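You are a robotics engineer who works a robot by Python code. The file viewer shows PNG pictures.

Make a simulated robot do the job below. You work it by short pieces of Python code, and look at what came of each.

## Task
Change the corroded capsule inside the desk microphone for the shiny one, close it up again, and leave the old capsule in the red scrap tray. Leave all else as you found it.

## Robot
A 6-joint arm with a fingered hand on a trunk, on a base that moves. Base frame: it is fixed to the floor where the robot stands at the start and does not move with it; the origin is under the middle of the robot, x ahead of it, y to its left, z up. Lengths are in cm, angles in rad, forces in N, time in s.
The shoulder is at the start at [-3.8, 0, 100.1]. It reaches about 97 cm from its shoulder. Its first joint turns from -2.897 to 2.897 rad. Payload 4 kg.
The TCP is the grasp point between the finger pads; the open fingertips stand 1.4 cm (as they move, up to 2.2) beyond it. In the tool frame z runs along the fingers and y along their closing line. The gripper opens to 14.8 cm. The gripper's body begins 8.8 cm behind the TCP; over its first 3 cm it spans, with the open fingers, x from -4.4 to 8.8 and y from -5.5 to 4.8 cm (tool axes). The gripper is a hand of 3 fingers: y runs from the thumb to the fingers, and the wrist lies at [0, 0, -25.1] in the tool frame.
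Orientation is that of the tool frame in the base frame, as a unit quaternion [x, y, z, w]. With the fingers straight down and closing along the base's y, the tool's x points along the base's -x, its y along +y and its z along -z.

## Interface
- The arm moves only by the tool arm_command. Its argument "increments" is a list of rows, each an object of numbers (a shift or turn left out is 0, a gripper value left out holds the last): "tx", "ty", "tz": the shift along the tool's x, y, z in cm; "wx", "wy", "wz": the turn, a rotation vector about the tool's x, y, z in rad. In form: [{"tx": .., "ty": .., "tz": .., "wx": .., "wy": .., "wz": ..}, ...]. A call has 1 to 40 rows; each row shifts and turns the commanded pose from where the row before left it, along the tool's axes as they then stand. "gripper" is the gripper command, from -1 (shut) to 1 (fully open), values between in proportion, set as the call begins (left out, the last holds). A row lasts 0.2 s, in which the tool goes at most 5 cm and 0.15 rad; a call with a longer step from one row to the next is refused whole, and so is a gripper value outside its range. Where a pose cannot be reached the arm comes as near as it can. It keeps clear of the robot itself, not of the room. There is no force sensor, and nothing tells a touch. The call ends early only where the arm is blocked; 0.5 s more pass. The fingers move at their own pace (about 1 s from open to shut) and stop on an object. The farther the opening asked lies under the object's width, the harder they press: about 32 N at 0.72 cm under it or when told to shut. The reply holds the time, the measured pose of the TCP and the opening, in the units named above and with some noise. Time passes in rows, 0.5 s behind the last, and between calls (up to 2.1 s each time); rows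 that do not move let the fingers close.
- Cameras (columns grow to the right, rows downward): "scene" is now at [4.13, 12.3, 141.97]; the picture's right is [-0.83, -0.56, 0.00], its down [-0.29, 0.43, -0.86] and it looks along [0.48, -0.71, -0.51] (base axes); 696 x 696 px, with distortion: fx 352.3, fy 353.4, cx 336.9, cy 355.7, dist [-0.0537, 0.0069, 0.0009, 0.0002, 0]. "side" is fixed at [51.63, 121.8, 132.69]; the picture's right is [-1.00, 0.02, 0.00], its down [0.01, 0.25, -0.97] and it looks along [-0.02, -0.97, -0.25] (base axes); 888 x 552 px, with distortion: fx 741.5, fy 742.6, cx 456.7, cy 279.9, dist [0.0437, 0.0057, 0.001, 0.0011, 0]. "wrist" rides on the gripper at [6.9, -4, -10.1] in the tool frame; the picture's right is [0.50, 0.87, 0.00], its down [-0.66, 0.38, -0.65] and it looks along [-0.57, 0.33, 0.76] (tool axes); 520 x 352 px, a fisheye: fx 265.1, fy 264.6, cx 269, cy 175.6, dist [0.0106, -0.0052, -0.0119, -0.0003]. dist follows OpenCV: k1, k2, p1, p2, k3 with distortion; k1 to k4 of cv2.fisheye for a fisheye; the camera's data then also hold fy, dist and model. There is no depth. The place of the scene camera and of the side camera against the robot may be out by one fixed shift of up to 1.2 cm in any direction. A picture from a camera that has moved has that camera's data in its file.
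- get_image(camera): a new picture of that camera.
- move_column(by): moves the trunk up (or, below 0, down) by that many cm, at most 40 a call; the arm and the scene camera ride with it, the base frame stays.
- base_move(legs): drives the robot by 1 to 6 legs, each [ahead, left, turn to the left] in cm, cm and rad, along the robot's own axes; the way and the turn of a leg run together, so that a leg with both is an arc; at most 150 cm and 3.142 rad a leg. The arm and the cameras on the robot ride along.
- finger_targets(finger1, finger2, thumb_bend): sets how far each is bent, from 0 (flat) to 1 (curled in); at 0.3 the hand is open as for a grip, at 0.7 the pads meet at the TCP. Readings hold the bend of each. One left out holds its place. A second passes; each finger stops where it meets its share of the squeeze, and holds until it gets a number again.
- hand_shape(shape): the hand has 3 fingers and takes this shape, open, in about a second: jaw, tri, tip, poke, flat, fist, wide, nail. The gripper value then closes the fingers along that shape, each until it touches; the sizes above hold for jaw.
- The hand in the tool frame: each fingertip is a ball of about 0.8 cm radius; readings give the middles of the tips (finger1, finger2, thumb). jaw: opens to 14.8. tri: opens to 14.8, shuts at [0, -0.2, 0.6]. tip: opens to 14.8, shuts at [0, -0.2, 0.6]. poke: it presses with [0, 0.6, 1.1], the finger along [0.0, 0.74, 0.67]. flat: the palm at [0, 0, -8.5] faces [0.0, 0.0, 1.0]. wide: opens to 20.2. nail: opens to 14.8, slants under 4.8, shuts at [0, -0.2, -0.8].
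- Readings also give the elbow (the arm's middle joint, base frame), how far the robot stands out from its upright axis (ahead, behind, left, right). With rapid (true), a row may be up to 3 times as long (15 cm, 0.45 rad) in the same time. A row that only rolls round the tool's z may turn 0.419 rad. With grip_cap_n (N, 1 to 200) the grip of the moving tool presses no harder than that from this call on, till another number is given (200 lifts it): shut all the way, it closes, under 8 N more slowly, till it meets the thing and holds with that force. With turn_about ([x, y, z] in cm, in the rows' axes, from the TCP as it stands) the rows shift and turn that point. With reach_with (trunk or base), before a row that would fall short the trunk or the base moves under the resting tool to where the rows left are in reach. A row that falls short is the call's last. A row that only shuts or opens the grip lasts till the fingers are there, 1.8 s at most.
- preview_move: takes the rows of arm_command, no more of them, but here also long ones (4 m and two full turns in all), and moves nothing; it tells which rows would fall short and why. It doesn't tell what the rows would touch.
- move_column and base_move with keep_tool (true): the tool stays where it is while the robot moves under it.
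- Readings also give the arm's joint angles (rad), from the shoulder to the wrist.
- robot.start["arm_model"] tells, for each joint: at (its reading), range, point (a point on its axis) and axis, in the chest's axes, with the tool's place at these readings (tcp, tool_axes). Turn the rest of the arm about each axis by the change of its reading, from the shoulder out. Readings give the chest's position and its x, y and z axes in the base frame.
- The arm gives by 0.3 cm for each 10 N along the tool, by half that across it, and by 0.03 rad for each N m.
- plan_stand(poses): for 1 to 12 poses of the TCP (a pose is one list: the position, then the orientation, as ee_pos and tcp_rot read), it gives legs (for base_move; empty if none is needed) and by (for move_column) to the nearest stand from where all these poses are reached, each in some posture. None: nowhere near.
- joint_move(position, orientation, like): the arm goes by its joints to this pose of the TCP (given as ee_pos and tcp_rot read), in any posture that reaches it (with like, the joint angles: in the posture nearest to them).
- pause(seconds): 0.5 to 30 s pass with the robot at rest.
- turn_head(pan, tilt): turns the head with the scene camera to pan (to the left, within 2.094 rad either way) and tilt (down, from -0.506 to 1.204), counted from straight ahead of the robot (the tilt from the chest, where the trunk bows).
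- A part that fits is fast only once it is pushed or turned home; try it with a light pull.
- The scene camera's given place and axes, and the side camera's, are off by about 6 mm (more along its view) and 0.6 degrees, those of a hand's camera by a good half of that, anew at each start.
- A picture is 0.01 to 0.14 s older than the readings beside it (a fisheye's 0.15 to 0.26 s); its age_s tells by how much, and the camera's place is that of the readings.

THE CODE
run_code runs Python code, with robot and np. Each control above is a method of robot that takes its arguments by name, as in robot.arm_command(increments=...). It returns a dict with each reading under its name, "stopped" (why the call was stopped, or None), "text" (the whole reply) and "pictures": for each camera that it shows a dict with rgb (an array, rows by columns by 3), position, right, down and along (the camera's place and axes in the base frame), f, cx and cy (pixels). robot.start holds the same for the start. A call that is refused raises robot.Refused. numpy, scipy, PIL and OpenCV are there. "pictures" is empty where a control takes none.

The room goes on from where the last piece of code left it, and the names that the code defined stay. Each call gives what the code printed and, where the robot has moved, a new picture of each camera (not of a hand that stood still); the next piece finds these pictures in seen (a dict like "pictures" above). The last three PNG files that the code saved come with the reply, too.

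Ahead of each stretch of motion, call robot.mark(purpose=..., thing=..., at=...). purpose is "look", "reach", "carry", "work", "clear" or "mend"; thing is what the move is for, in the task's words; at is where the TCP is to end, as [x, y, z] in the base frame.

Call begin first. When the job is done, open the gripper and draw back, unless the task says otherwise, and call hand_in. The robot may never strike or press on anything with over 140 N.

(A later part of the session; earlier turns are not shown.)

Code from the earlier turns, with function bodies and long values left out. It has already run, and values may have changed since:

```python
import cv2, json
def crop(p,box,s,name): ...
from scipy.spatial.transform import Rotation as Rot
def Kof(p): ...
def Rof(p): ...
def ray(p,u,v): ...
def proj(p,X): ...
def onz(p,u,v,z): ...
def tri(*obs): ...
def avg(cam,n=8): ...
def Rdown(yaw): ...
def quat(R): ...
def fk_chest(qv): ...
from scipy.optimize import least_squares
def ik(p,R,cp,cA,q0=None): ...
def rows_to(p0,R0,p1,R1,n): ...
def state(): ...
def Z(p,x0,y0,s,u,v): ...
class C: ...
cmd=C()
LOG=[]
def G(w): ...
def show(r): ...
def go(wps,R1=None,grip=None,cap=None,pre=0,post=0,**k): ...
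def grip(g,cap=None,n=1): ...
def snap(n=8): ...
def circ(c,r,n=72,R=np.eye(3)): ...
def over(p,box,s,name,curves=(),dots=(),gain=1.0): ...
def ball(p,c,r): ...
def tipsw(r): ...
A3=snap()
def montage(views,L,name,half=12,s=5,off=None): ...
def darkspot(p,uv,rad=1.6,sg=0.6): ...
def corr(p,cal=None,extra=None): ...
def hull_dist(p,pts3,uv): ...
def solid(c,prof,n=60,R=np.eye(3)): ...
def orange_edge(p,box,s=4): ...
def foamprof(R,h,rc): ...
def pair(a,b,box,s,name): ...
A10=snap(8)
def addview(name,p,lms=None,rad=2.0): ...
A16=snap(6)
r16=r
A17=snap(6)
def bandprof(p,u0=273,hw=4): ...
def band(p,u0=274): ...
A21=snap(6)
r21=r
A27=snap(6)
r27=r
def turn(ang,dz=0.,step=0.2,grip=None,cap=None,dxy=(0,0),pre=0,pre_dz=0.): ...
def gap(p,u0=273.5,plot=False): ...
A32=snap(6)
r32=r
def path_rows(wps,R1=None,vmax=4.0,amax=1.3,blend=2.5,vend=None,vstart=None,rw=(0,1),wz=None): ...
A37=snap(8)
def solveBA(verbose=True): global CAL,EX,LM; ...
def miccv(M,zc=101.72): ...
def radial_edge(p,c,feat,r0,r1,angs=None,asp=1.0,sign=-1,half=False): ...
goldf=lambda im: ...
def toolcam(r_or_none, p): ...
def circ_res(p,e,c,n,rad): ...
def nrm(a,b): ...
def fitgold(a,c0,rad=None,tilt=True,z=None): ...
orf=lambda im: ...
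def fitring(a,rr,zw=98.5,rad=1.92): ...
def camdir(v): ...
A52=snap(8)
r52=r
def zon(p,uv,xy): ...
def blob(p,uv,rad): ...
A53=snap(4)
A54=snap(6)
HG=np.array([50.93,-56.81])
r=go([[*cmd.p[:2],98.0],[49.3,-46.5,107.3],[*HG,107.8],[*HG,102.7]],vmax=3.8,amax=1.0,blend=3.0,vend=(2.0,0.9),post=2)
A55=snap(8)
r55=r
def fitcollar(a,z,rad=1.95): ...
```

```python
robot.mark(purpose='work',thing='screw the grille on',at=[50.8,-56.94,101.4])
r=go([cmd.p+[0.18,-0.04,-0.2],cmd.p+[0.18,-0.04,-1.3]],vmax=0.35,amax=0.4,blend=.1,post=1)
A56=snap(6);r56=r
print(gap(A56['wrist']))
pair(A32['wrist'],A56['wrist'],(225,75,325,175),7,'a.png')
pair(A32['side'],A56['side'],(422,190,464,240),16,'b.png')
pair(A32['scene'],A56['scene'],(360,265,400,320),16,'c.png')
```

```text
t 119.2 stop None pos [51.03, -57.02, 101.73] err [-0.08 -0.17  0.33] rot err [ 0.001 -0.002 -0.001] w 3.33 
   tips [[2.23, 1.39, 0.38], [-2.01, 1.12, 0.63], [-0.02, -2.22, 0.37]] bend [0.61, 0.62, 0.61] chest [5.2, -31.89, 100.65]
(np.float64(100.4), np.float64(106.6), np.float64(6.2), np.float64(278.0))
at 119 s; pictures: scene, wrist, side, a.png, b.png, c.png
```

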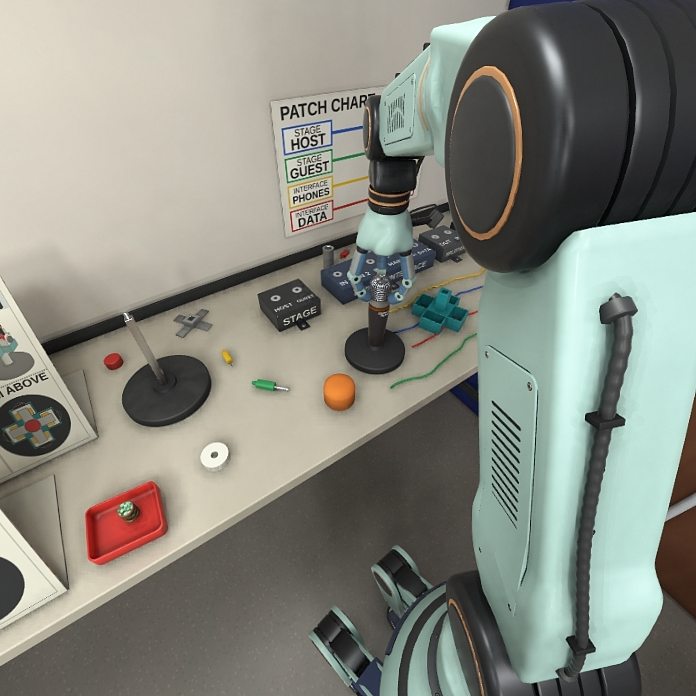

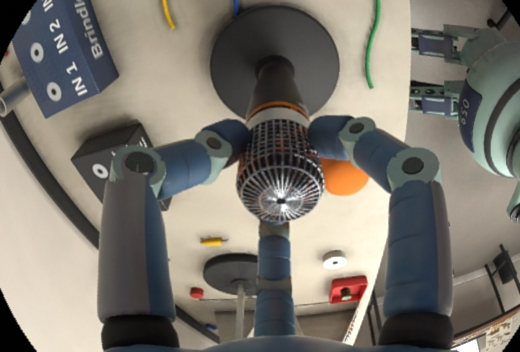

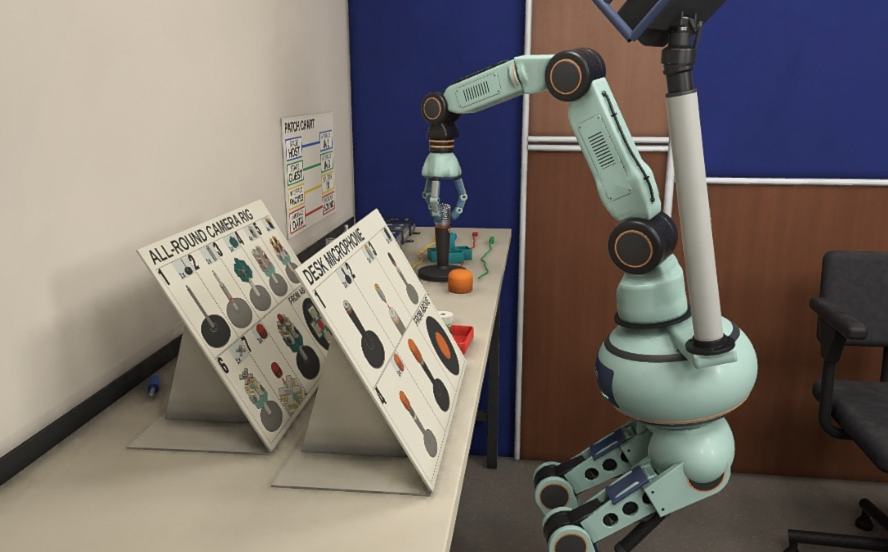

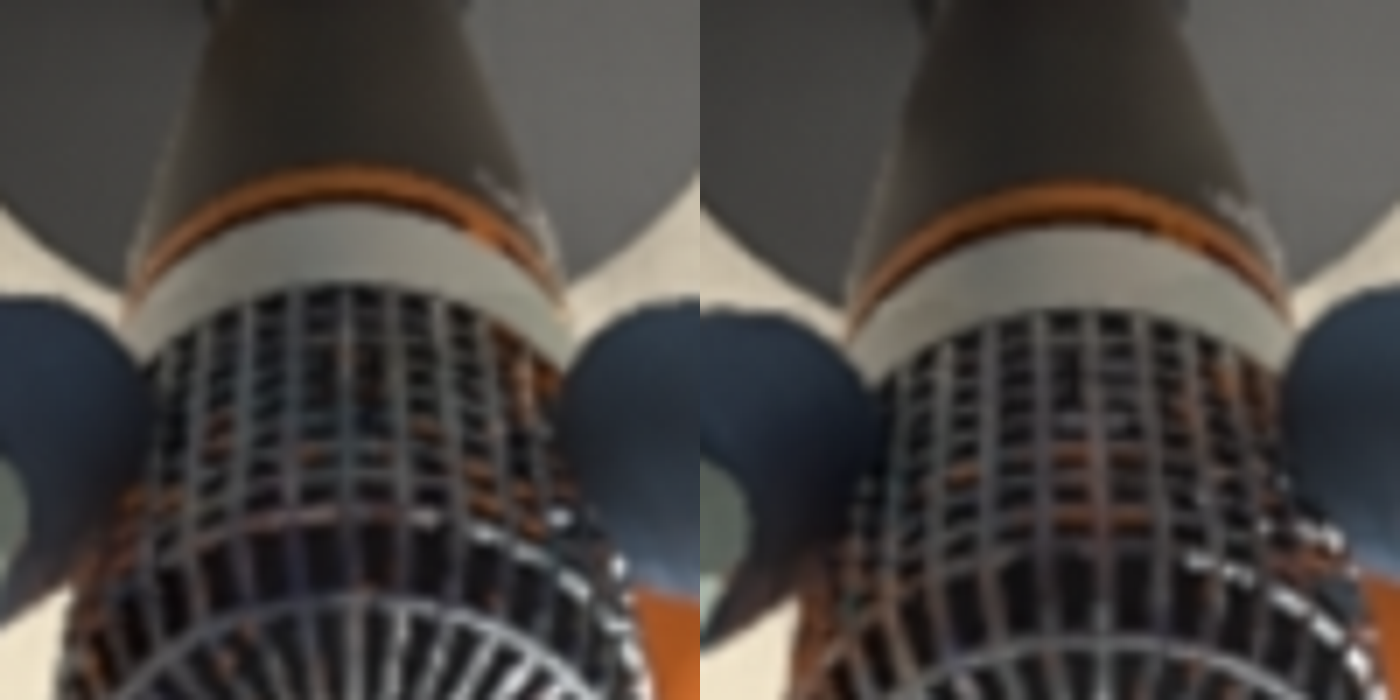

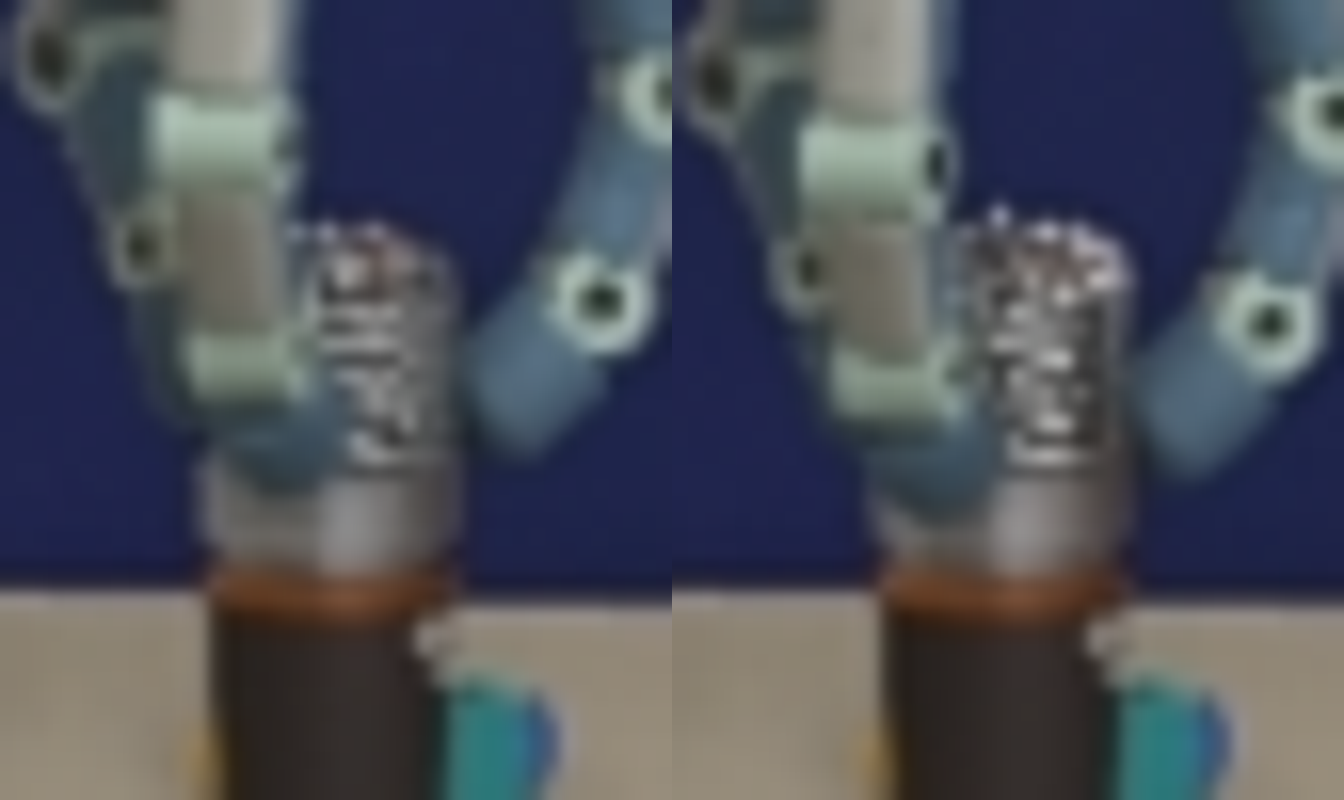

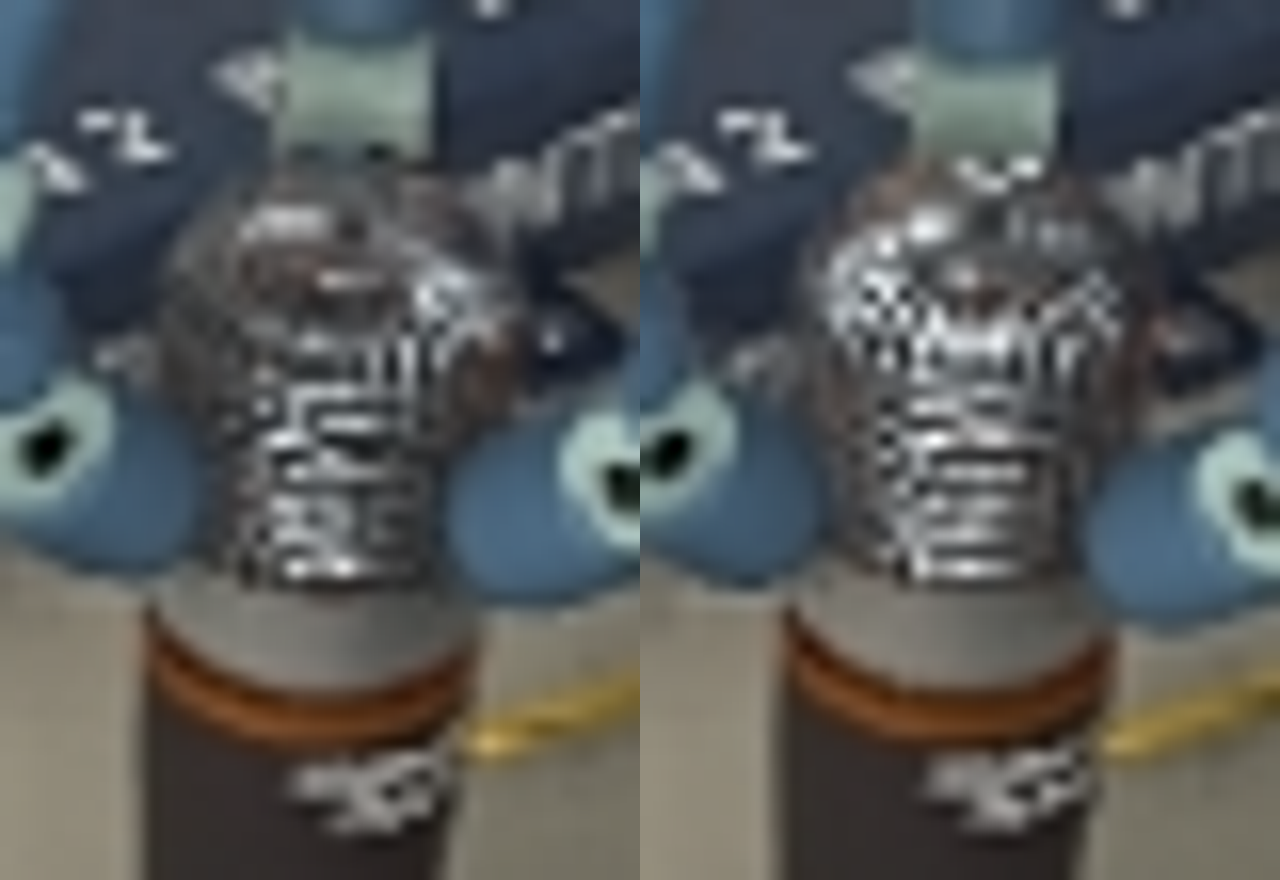

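```python
def turn(ang,dz=0.,step=0.2,grip=None,cap=None,dxy=(0,0),pre=0,pre_dz=0.,about=(0,0),post=0):
    n=max(2,int(np.ceil(abs(ang)/step))+1)
    w=np.ones(n);w[0]=w[-1]=.5;w/=w.sum()
    rows=[];Rp=cmd.R.copy();D=np.array([dxy[0],dxy[1],dz]);p=cmd.p.copy();ab=np.array([*about,0.])
    for i in range(pre):
        d=Rp.T@np.array([0,0,pre_dz/pre]);rows.append(dict(tx=float(d[0]),ty=float(d[1]),tz=float(d[2])));p=p+Rp@d
    for k in w:
        Rk=Rot.from_rotvec([0,0,ang*k]).as_matrix()
        d=Rp.T@(D*k)+ab-Rk@ab;rows.append(dict(tx=float(d[0]),ty=float(d[1]),tz=float(d[2]),wz=float(ang*k)));p=p+Rp@d;Rp=Rp@Rk
    rows+=[dict(tx=0.)]*post
    kw={}
    if grip is not None: kw['gripper']=grip
    if cap is not None: kw['grip_cap_n']=cap
    r=robot.arm_command(increments=rows,**kw);cmd.R=Rp;cmd.p=p;LOG.append(r);show(r)
    print('   q',r['joint angles'],r.get("joints allow a turn about the tool's z of"))
    if r['stopped']: print(r['text'])
    return r
print(r['joint angles'])
r=turn(5.8,dz=-0.12,step=0.36,about=(0.08,0.14))
A57=snap(6);r57=r;TOT=5.8
print(gap(A57['wrist']))
pair(A56['wrist'],A57['wrist'],(225,75,325,175),7,'a.png')
pair(A56['side'],A57['side'],(410,170,480,290),8,'b.png')
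pair(A56['scene'],A57['scene'],(335,245,425,385),7,'c.png')
```

```text
[0.595, 0.161, 0.0, 1.571, 0.119, 1.248, -2.916]
t 123.2 stop None pos [50.91, -56.97, 101.52] err [-0.207 -0.197  0.24 ] rot err [-0.003 -0.007  0.007] w 3.44 
   tips [[2.13, 1.32, 0.51], [-1.92, 1.23, 0.54], [-0.02, -2.22, 0.37]] bend [0.61, 0.62, 0.61] chest [5.24, -31.92, 100.65]
   q [0.592, 0.152, 0.0, 1.587, 0.119, 1.234, 2.878] [0.0, -5.76]
(np.float64(101.6), np.float64(106.8), np.float64(5.2), np.float64(278.0))
at 123 s; pictures: scene, wrist, side, a.png, b.png, c.png
```

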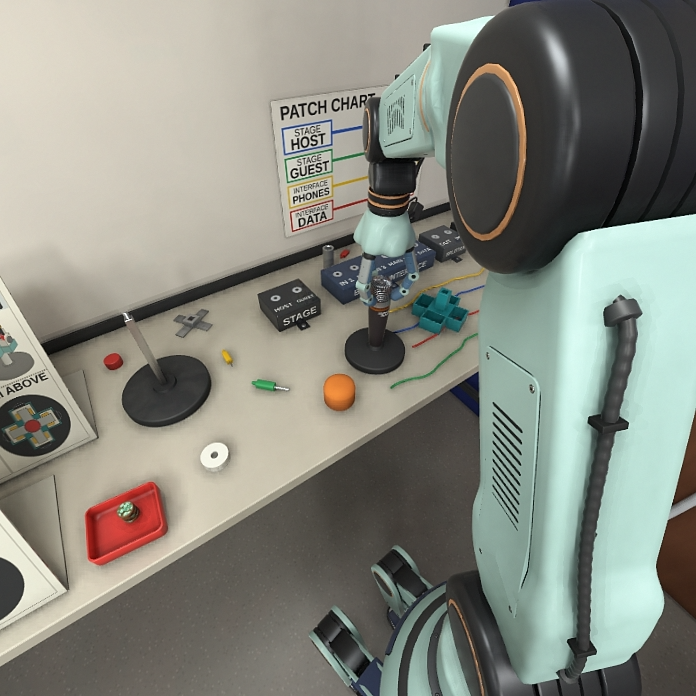

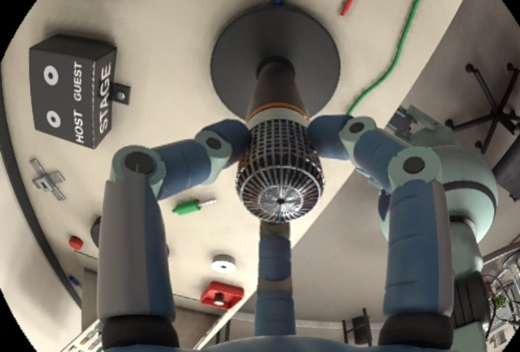

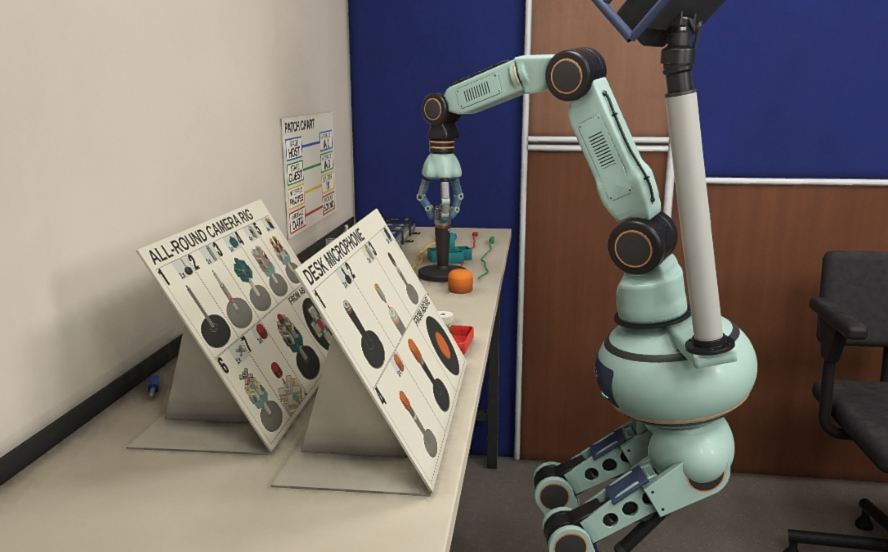

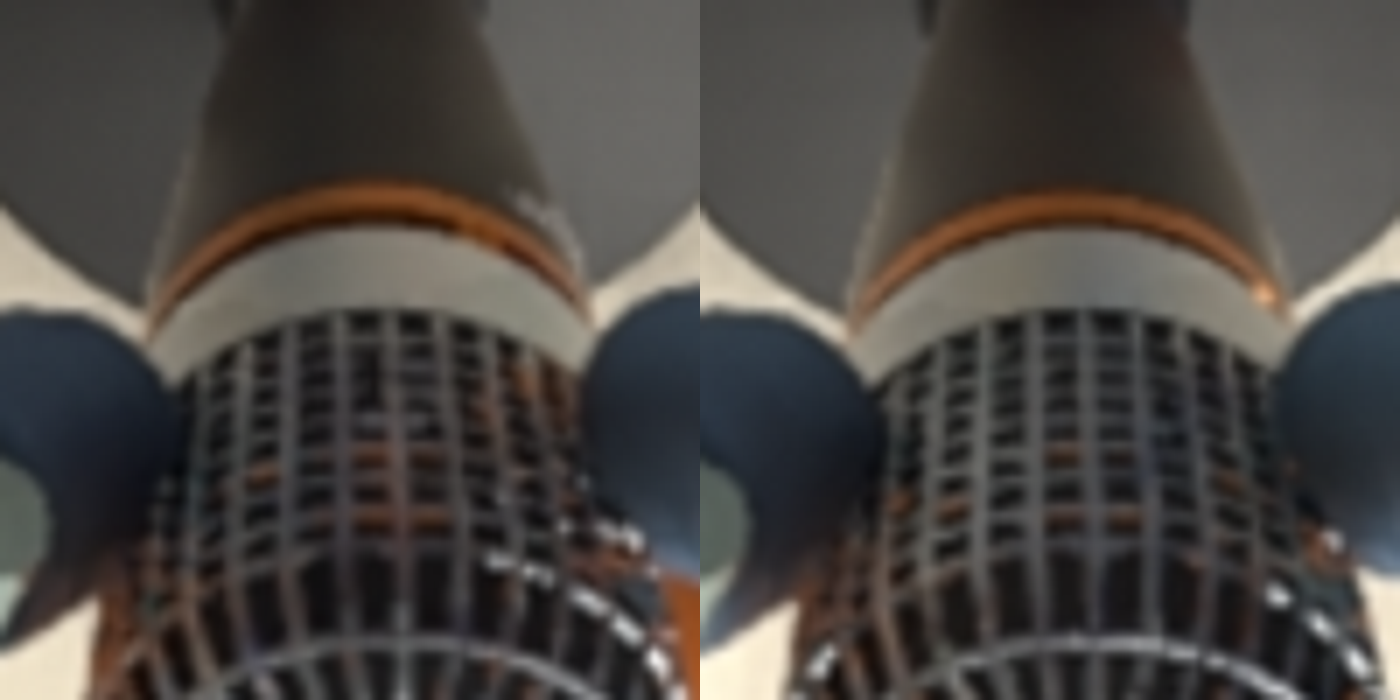

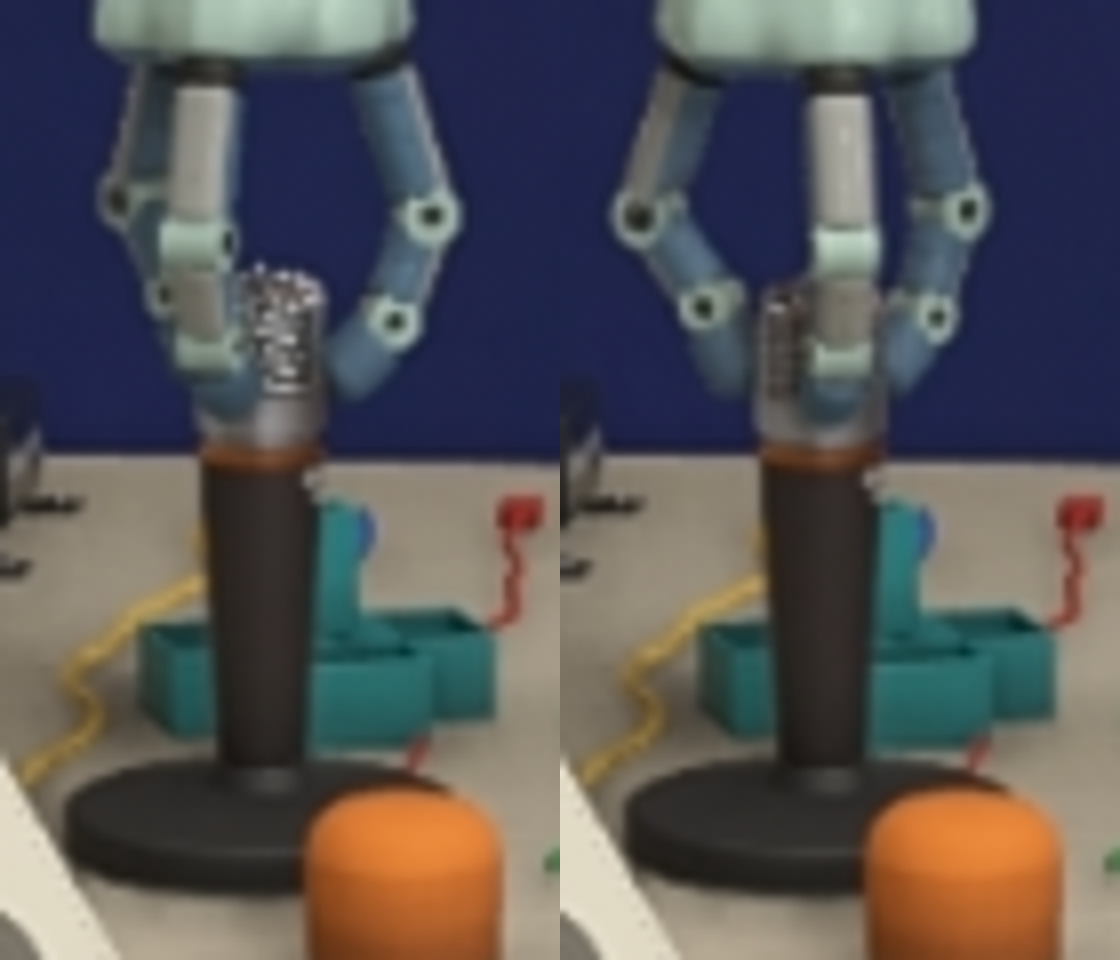

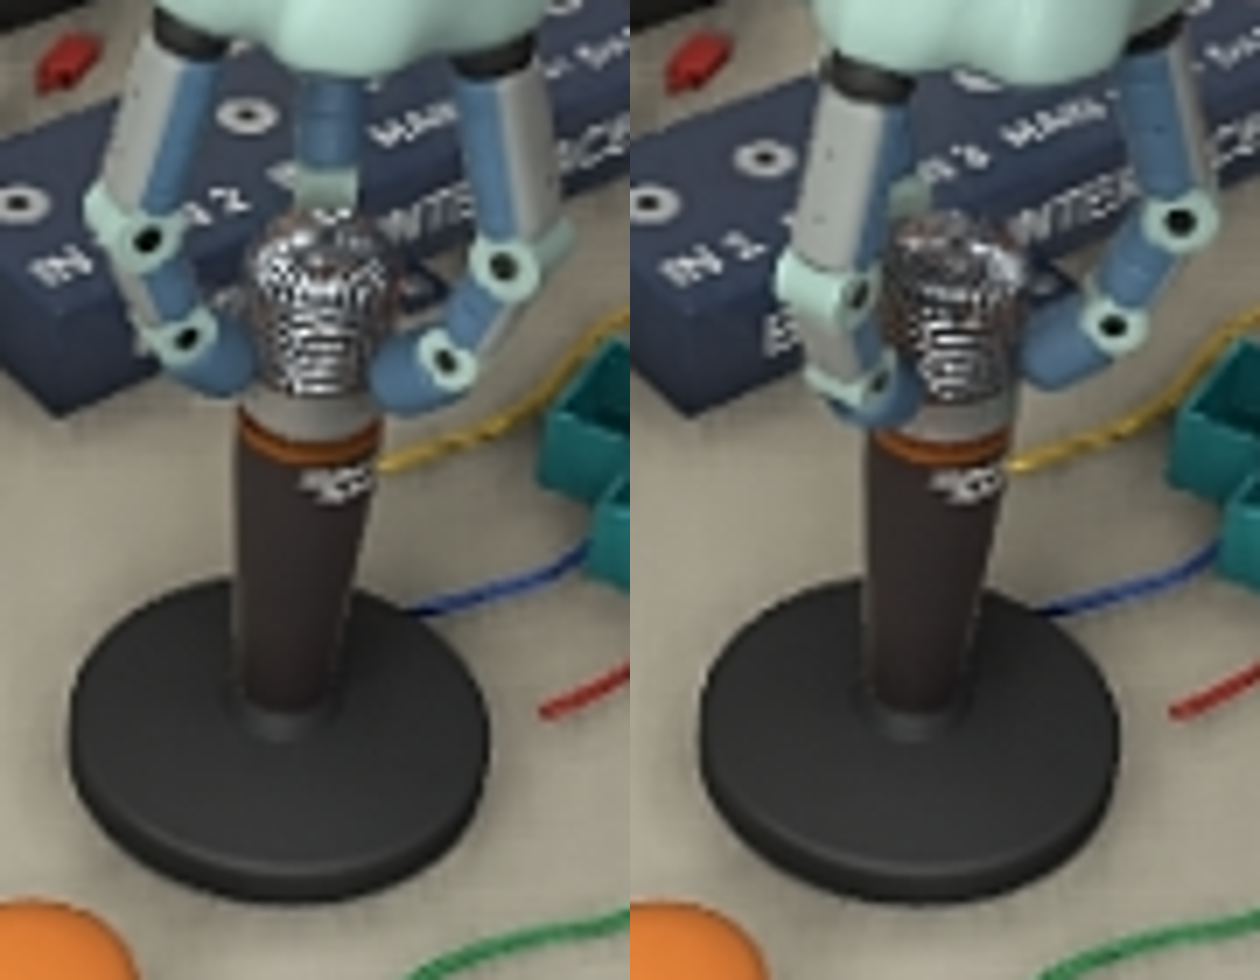

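```python
off=cmd.R@np.array([0.09,0.16,0]);print(off)
robot.mark(purpose='reach',thing='grille, new grip for screwing on',at=[50.72,-56.95,101.55])
r=turn(-5.8,step=0.41,grip=G(5.2),pre=2,pre_dz=0.22,dxy=off[:2])
A58=snap(4);r58=r
robot.mark(purpose='work',thing='screw the grille on',at=[50.72,-56.95,101.4])
r=grip(-1,cap=20)
r=turn(5.8,dz=-0.2,step=0.38)
A59=snap(6);r59=r;TOT+=5.8
print(gap(A58['wrist']),gap(A59['wrist']))
pair(A58['wrist'],A59['wrist'],(215,75,335,235),5,'a.png')
pair(A58['scene'],A59['scene'],(335,245,425,385),7,'c.png')
```

```text
[-0.182 -0.026  0.   ]
t 127.2 stop None pos [50.86, -56.94, 101.47] err [-0.076 -0.141 -0.03 ] rot err [0.001 0.003 0.001] w 5.26 
   tips [[2.95, 1.78, 0.49], [-2.92, 1.73, 0.62], [0.09, -3.43, 0.64]] bend [0.56, 0.56, 0.56] chest [5.38, -31.88, 100.55]
   q [0.592, 0.157, 0.0, 1.581, 0.115, 1.243, -2.915] [5.934, 0.0]
t 128.5 stop None pos [50.89, -56.96, 101.48] err [-0.046 -0.161 -0.02 ] rot err [ 0.003  0.003 -0.002] w 3.13 
   tips [[2.27, 1.31, 0.66], [-1.92, 1.26, 0.64], [0.02, -2.26, 0.58]] bend [0.6, 0.62, 0.62] chest [5.4, -31.89, 100.55]
t 132.4 stop None pos [50.79, -56.79, 101.28] err [-0.146  0.009 -0.02 ] rot err [ 0.003 -0.001 -0.001] w 3.16 
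   tips [[2.22, 1.39, 0.46], [-1.9, 1.03, 0.54], [-0.06, -2.26, 0.63]] bend [0.61, 0.63, 0.62] chest [5.37, -31.85, 100.55]
   q [0.593, 0.157, 0.0, 1.587, 0.12, 1.237, 2.883] [0.0, -5.76]
(np.float64(100.6), np.float64(105.9), np.float64(5.3), np.float64(277.0)) (np.float64(102.1), np.float64(106.5), np.float64(4.4), np.float64(277.0))
at 132 s; pictures: scene, wrist, side, a.png, c.png
```

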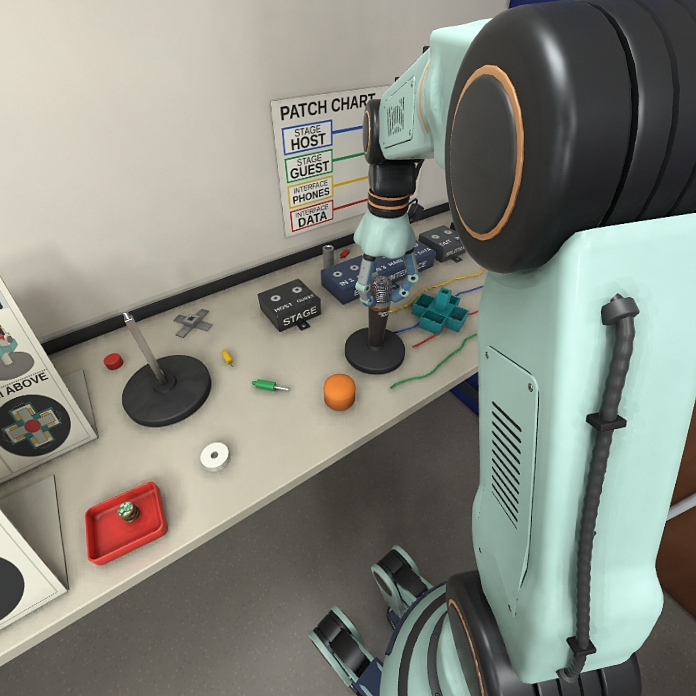

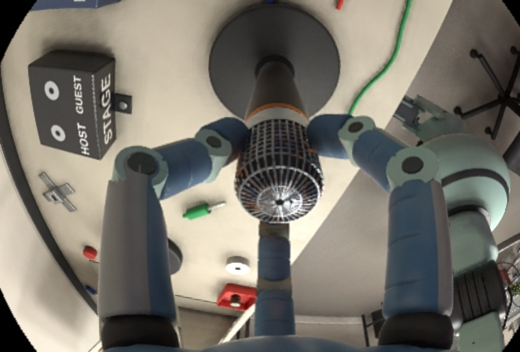

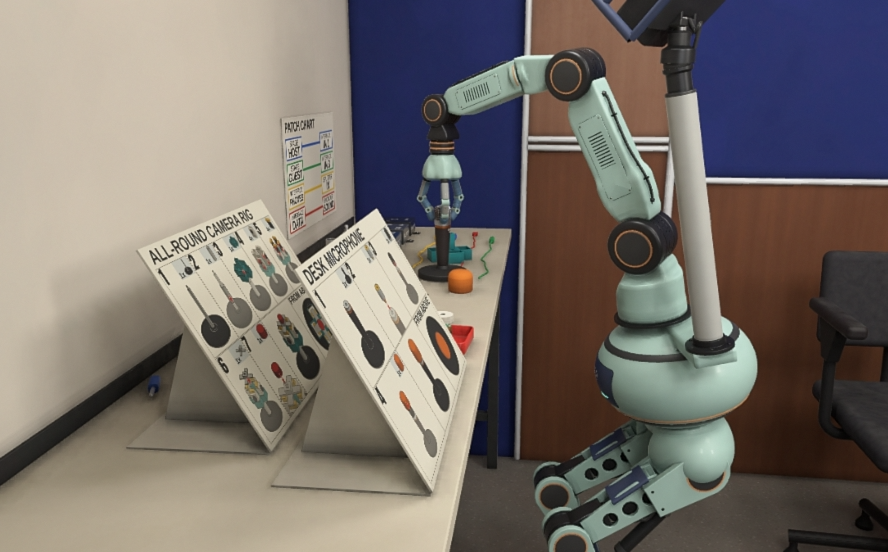

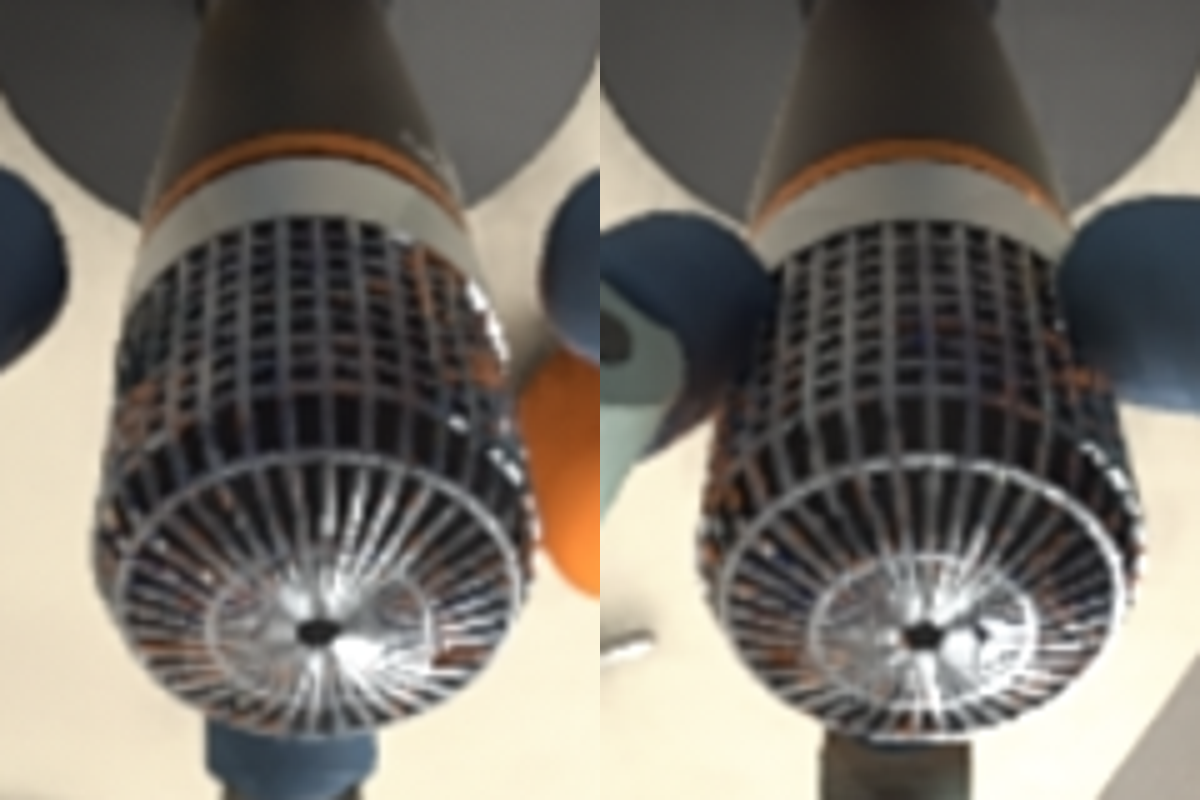

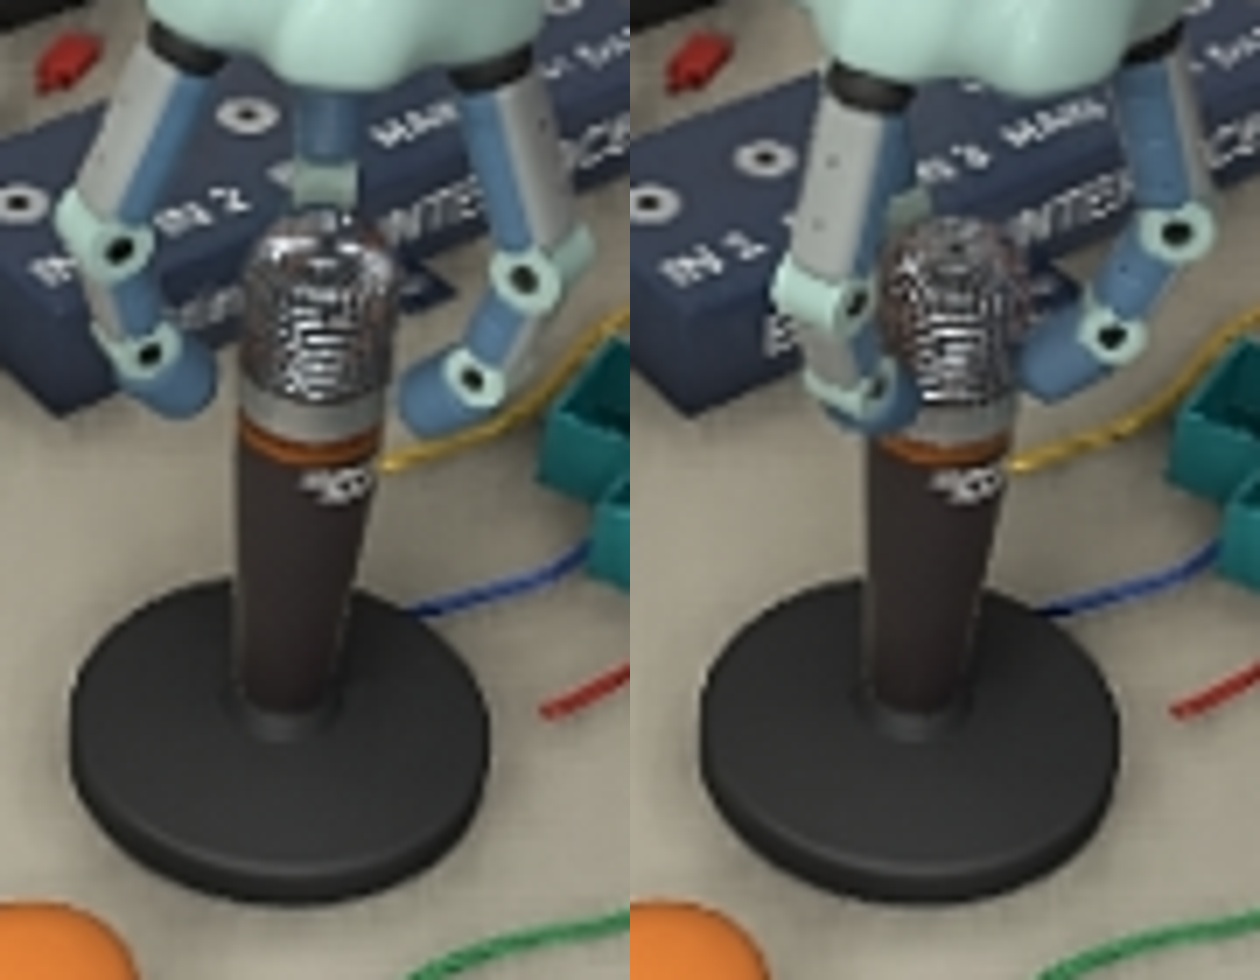

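```python
robot.mark(purpose='reach',thing='grille, new grip for screwing on',at=[50.72,-56.95,101.45])
r=turn(-5.8,step=0.41,grip=G(5.2),pre=2,pre_dz=0.15,dxy=(-0.1,0.0))
A60=snap(4);r60=r
robot.mark(purpose='work',thing='screw the grille on',at=[50.72,-56.95,101.3])
r=grip(-1,cap=20)
r=turn(5.8,dz=-0.2,step=0.38)
A61=snap(6);r61=r;TOT+=5.8
print(TOT,gap(A60['wrist']),gap(A61['wrist']))
pair(A17['wrist'],A61['wrist'],(230,80,320,150),8,'a.png')
pair(A60['scene'],A61['scene'],(335,245,425,385),7,'c.png')
```

```text
t 137.0 stop None pos [50.7, -56.92, 101.57] err [-0.136 -0.121  0.12 ] rot err [0.001 0.003 0.002] w 5.19 
   tips [[2.92, 1.78, 0.61], [-2.98, 1.69, 0.66], [0.0, -3.37, 0.56]] bend [0.56, 0.56, 0.56] chest [5.39, -31.88, 100.55]
   q [0.592, 0.155, 0.0, 1.583, 0.115, 1.243, -2.915] [5.934, 0.0]
t 138.3 stop None pos [50.7, -56.9, 101.53] err [-0.136 -0.101  0.08 ] rot err [ 0.     0.    -0.004] w 3.5 
   tips [[2.2, 1.27, 0.48], [-2.04, 1.25, 0.56], [0.11, -2.55, 0.62]] bend [0.61, 0.62, 0.61] chest [5.4, -31.88, 100.55]
t 142.2 stop None pos [50.65, -56.81, 101.35] err [-0.186 -0.011  0.1  ] rot err [-0.004 -0.001 -0.001] w 3.34 
   tips [[2.18, 1.34, 0.51], [-2.01, 1.15, 0.56], [-0.01, -2.35, 0.61]] bend [0.61, 0.63, 0.61] chest [5.39, -31.88, 100.55]
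   q [0.59, 0.152, 0.0, 1.595, 0.113, 1.23, 2.889] [0.0, -5.76]
17.4 (np.float64(100.7), np.float64(104.9), np.float64(4.2), np.float64(273.0)) (np.float64(102.3), np.float64(105.7), np.float64(3.4), np.float64(276.0))
at 142 s; pictures: scene, wrist, side, a.png, c.png
```

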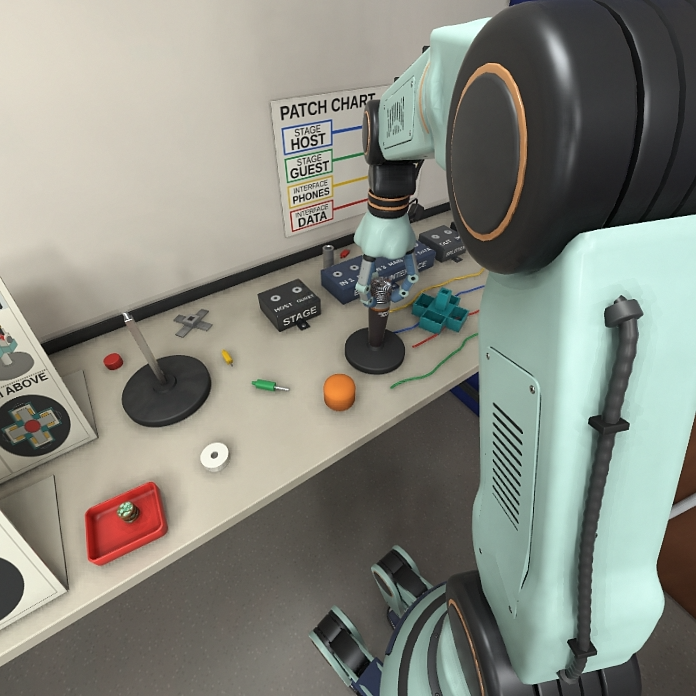

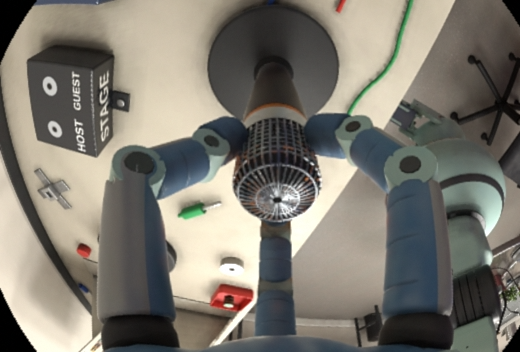

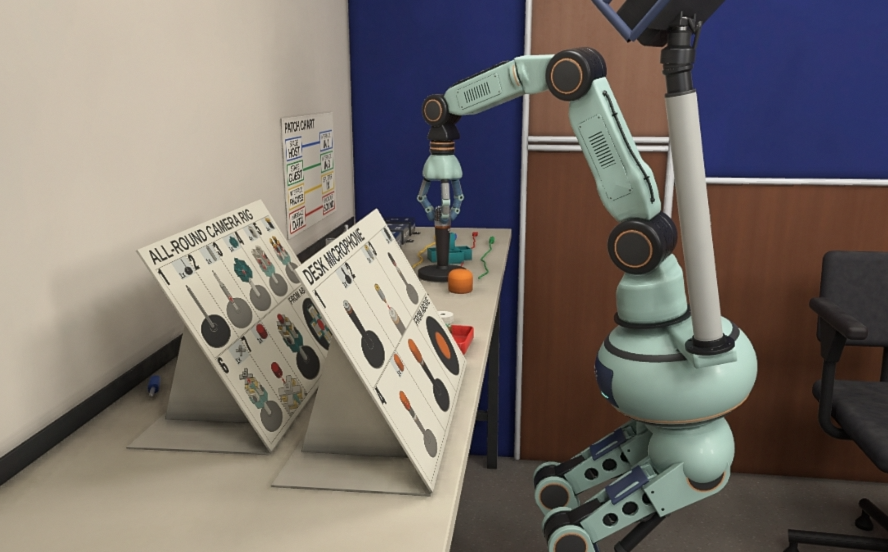

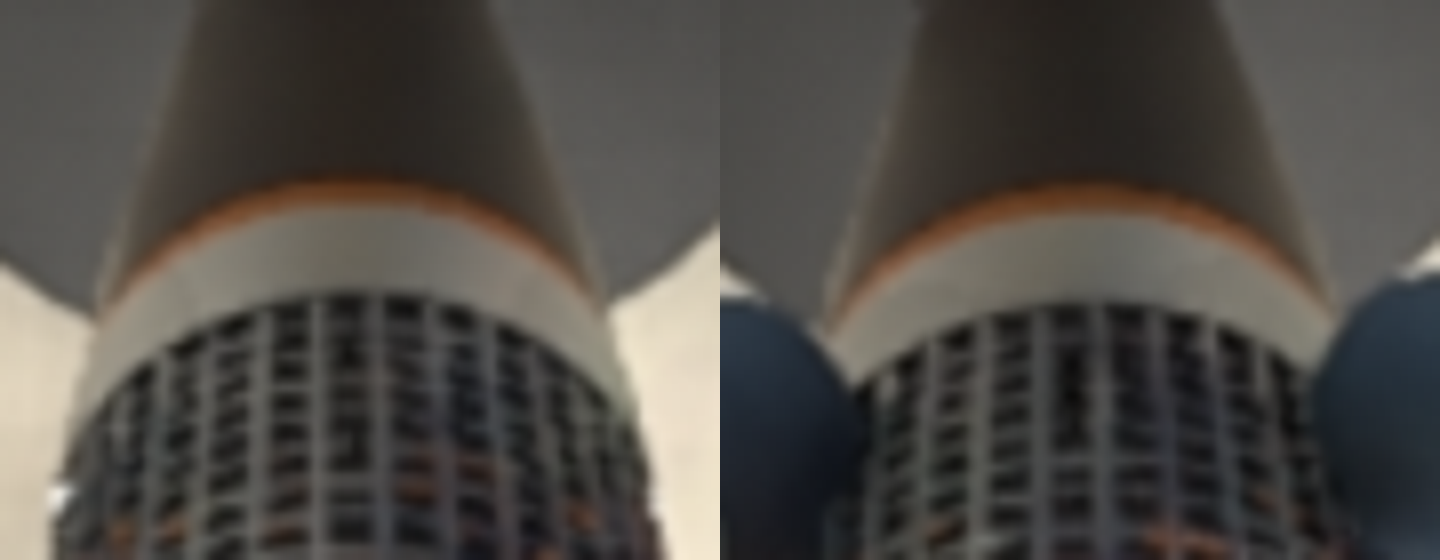

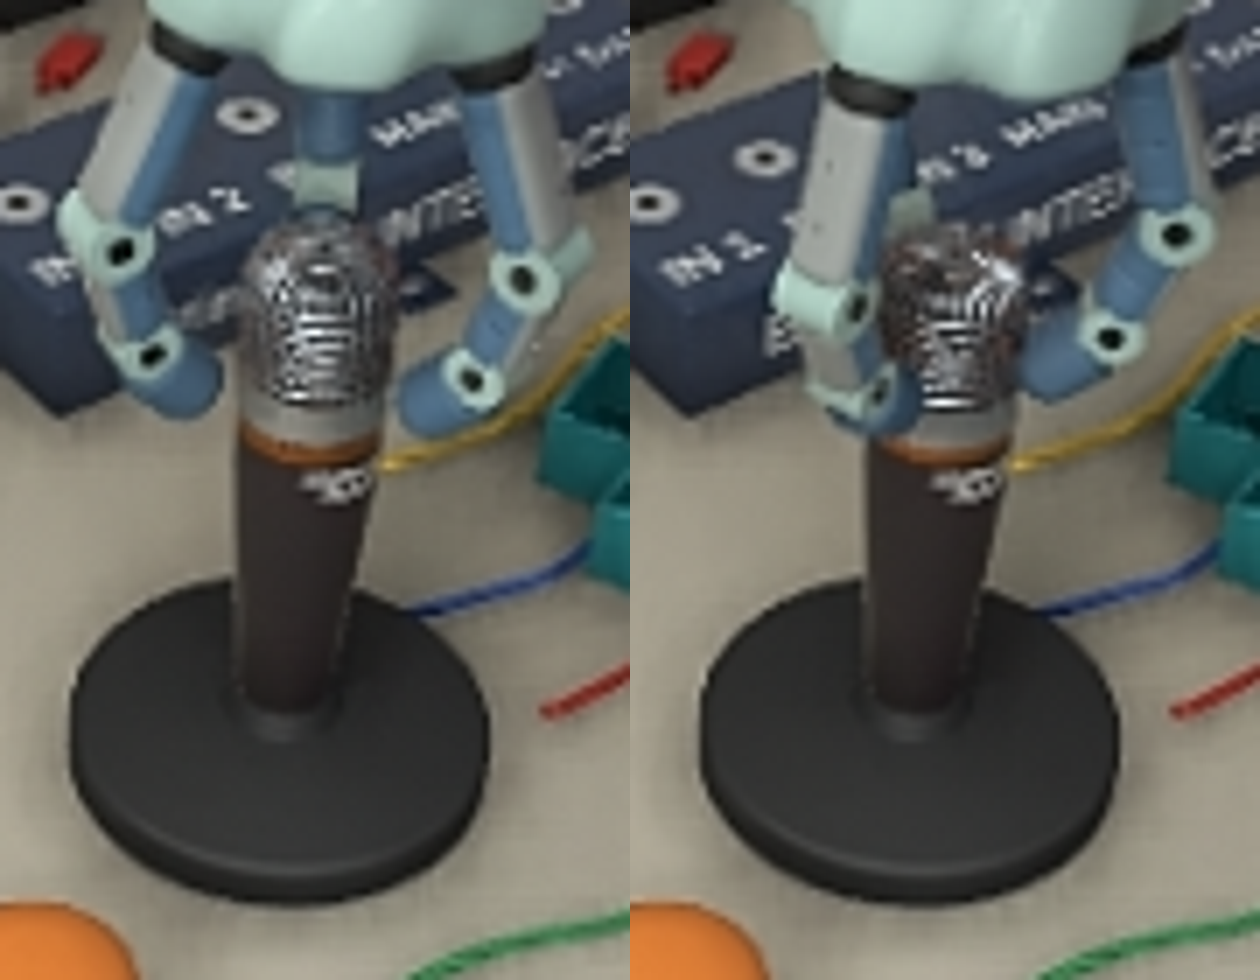

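```python
def label(a):
    g=a['scene']['rgb'][310:319,374:388].astype(float).min(2);w=np.clip(g-110,0,None)
    left=[]
    return round(374+(w.sum(0)*np.arange(14)).sum()/w.sum(),2),round(310+(w.sum(1)*np.arange(9)).sum()/w.sum(),2),int(w.sum())
print([label(a) for a in (A3,A10,A16,A37,A52,A60,A61)])
robot.mark(purpose='reach',thing='grille, new grip for tightening',at=[50.72,-56.9,101.4])
r=turn(-3.6,step=0.41,grip=G(5.2),pre=2,pre_dz=0.1)
robot.mark(purpose='work',thing='tighten the grille',at=[50.72,-56.9,101.3])
r=grip(-1,cap=22)
A62=snap(4);r62=r
r=turn(1.55,dz=-0.3,step=0.28,post=1)
A63=snap(6);r63=r;TOT+=1.55
print(TOT,gap(A62['wrist']),gap(A63['wrist']),label(A62),label(A63))
pair(A62['wrist'],A63['wrist'],(225,75,325,215),6,'a.png')
pair(A62['scene'],A63['scene'],(345,265,415,345),9,'c.png')
```

```text
[(np.float64(382.05), np.float64(313.8), 337), (np.float64(382.1), np.float64(313.64), 436), (np.float64(381.87), np.float64(312.94), 449), (np.float64(382.55), np.float64(313.5), 312), (np.float64(382.61), np.float64(313.56), 223), (np.float64(382.53), np.float64(313.56), 336), (np.float64(382.81), np.float64(313.47), 317)]
t 145.7 stop None pos [50.66, -56.86, 101.38] err [-0.176 -0.061  0.03 ] rot err [-0.003 -0.003 -0.   ] w 5.24 
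   tips [[2.99, 1.7, 0.58], [-3.0, 1.7, 0.61], [0.03, -3.42, 0.57]] bend [0.56, 0.56, 0.56] chest [5.39, -31.88, 100.55]
   q [0.593, 0.152, 0.0, 1.593, 0.115, 1.23, -0.716] [3.665, -2.269]
t 147.0 stop None pos [50.67, -56.78, 101.17] err [-0.166  0.019 -0.18 ] rot err [-0.003 -0.003 -0.003] w 3.38 
   tips [[2.01, 1.16, 0.51], [-1.99, 1.18, 0.49], [0.02, -2.41, 0.59]] bend [0.62, 0.62, 0.61] chest [5.39, -31.9, 100.55]
t 148.9 stop None pos [50.6, -57.01, 101.18] err [-0.236 -0.211  0.13 ] rot err [-0.002 -0.002 -0.003] w 3.31 
   tips [[2.19, 0.81, 0.47], [-1.71, 1.53, 0.43], [0.01, -2.35, 0.51]] bend [0.62, 0.62, 0.61] chest [5.34, -31.89, 100.55]
   q [0.593, 0.152, 0.0, 1.597, 0.113, 1.227, 0.836] [2.094, -3.84]
18.95 (np.float64(103.2), np.float64(106.5), np.float64(3.3), np.float64(273.0)) (np.float64(104.1), np.float64(107.2), np.float64(3.1), np.float64(274.0)) (np.float64(382.69), np.float64(313.5), 296) (np.float64(383.02), np.float64(313.46), 353)
at 149 s; pictures: scene, wrist, side, a.png, c.png
```

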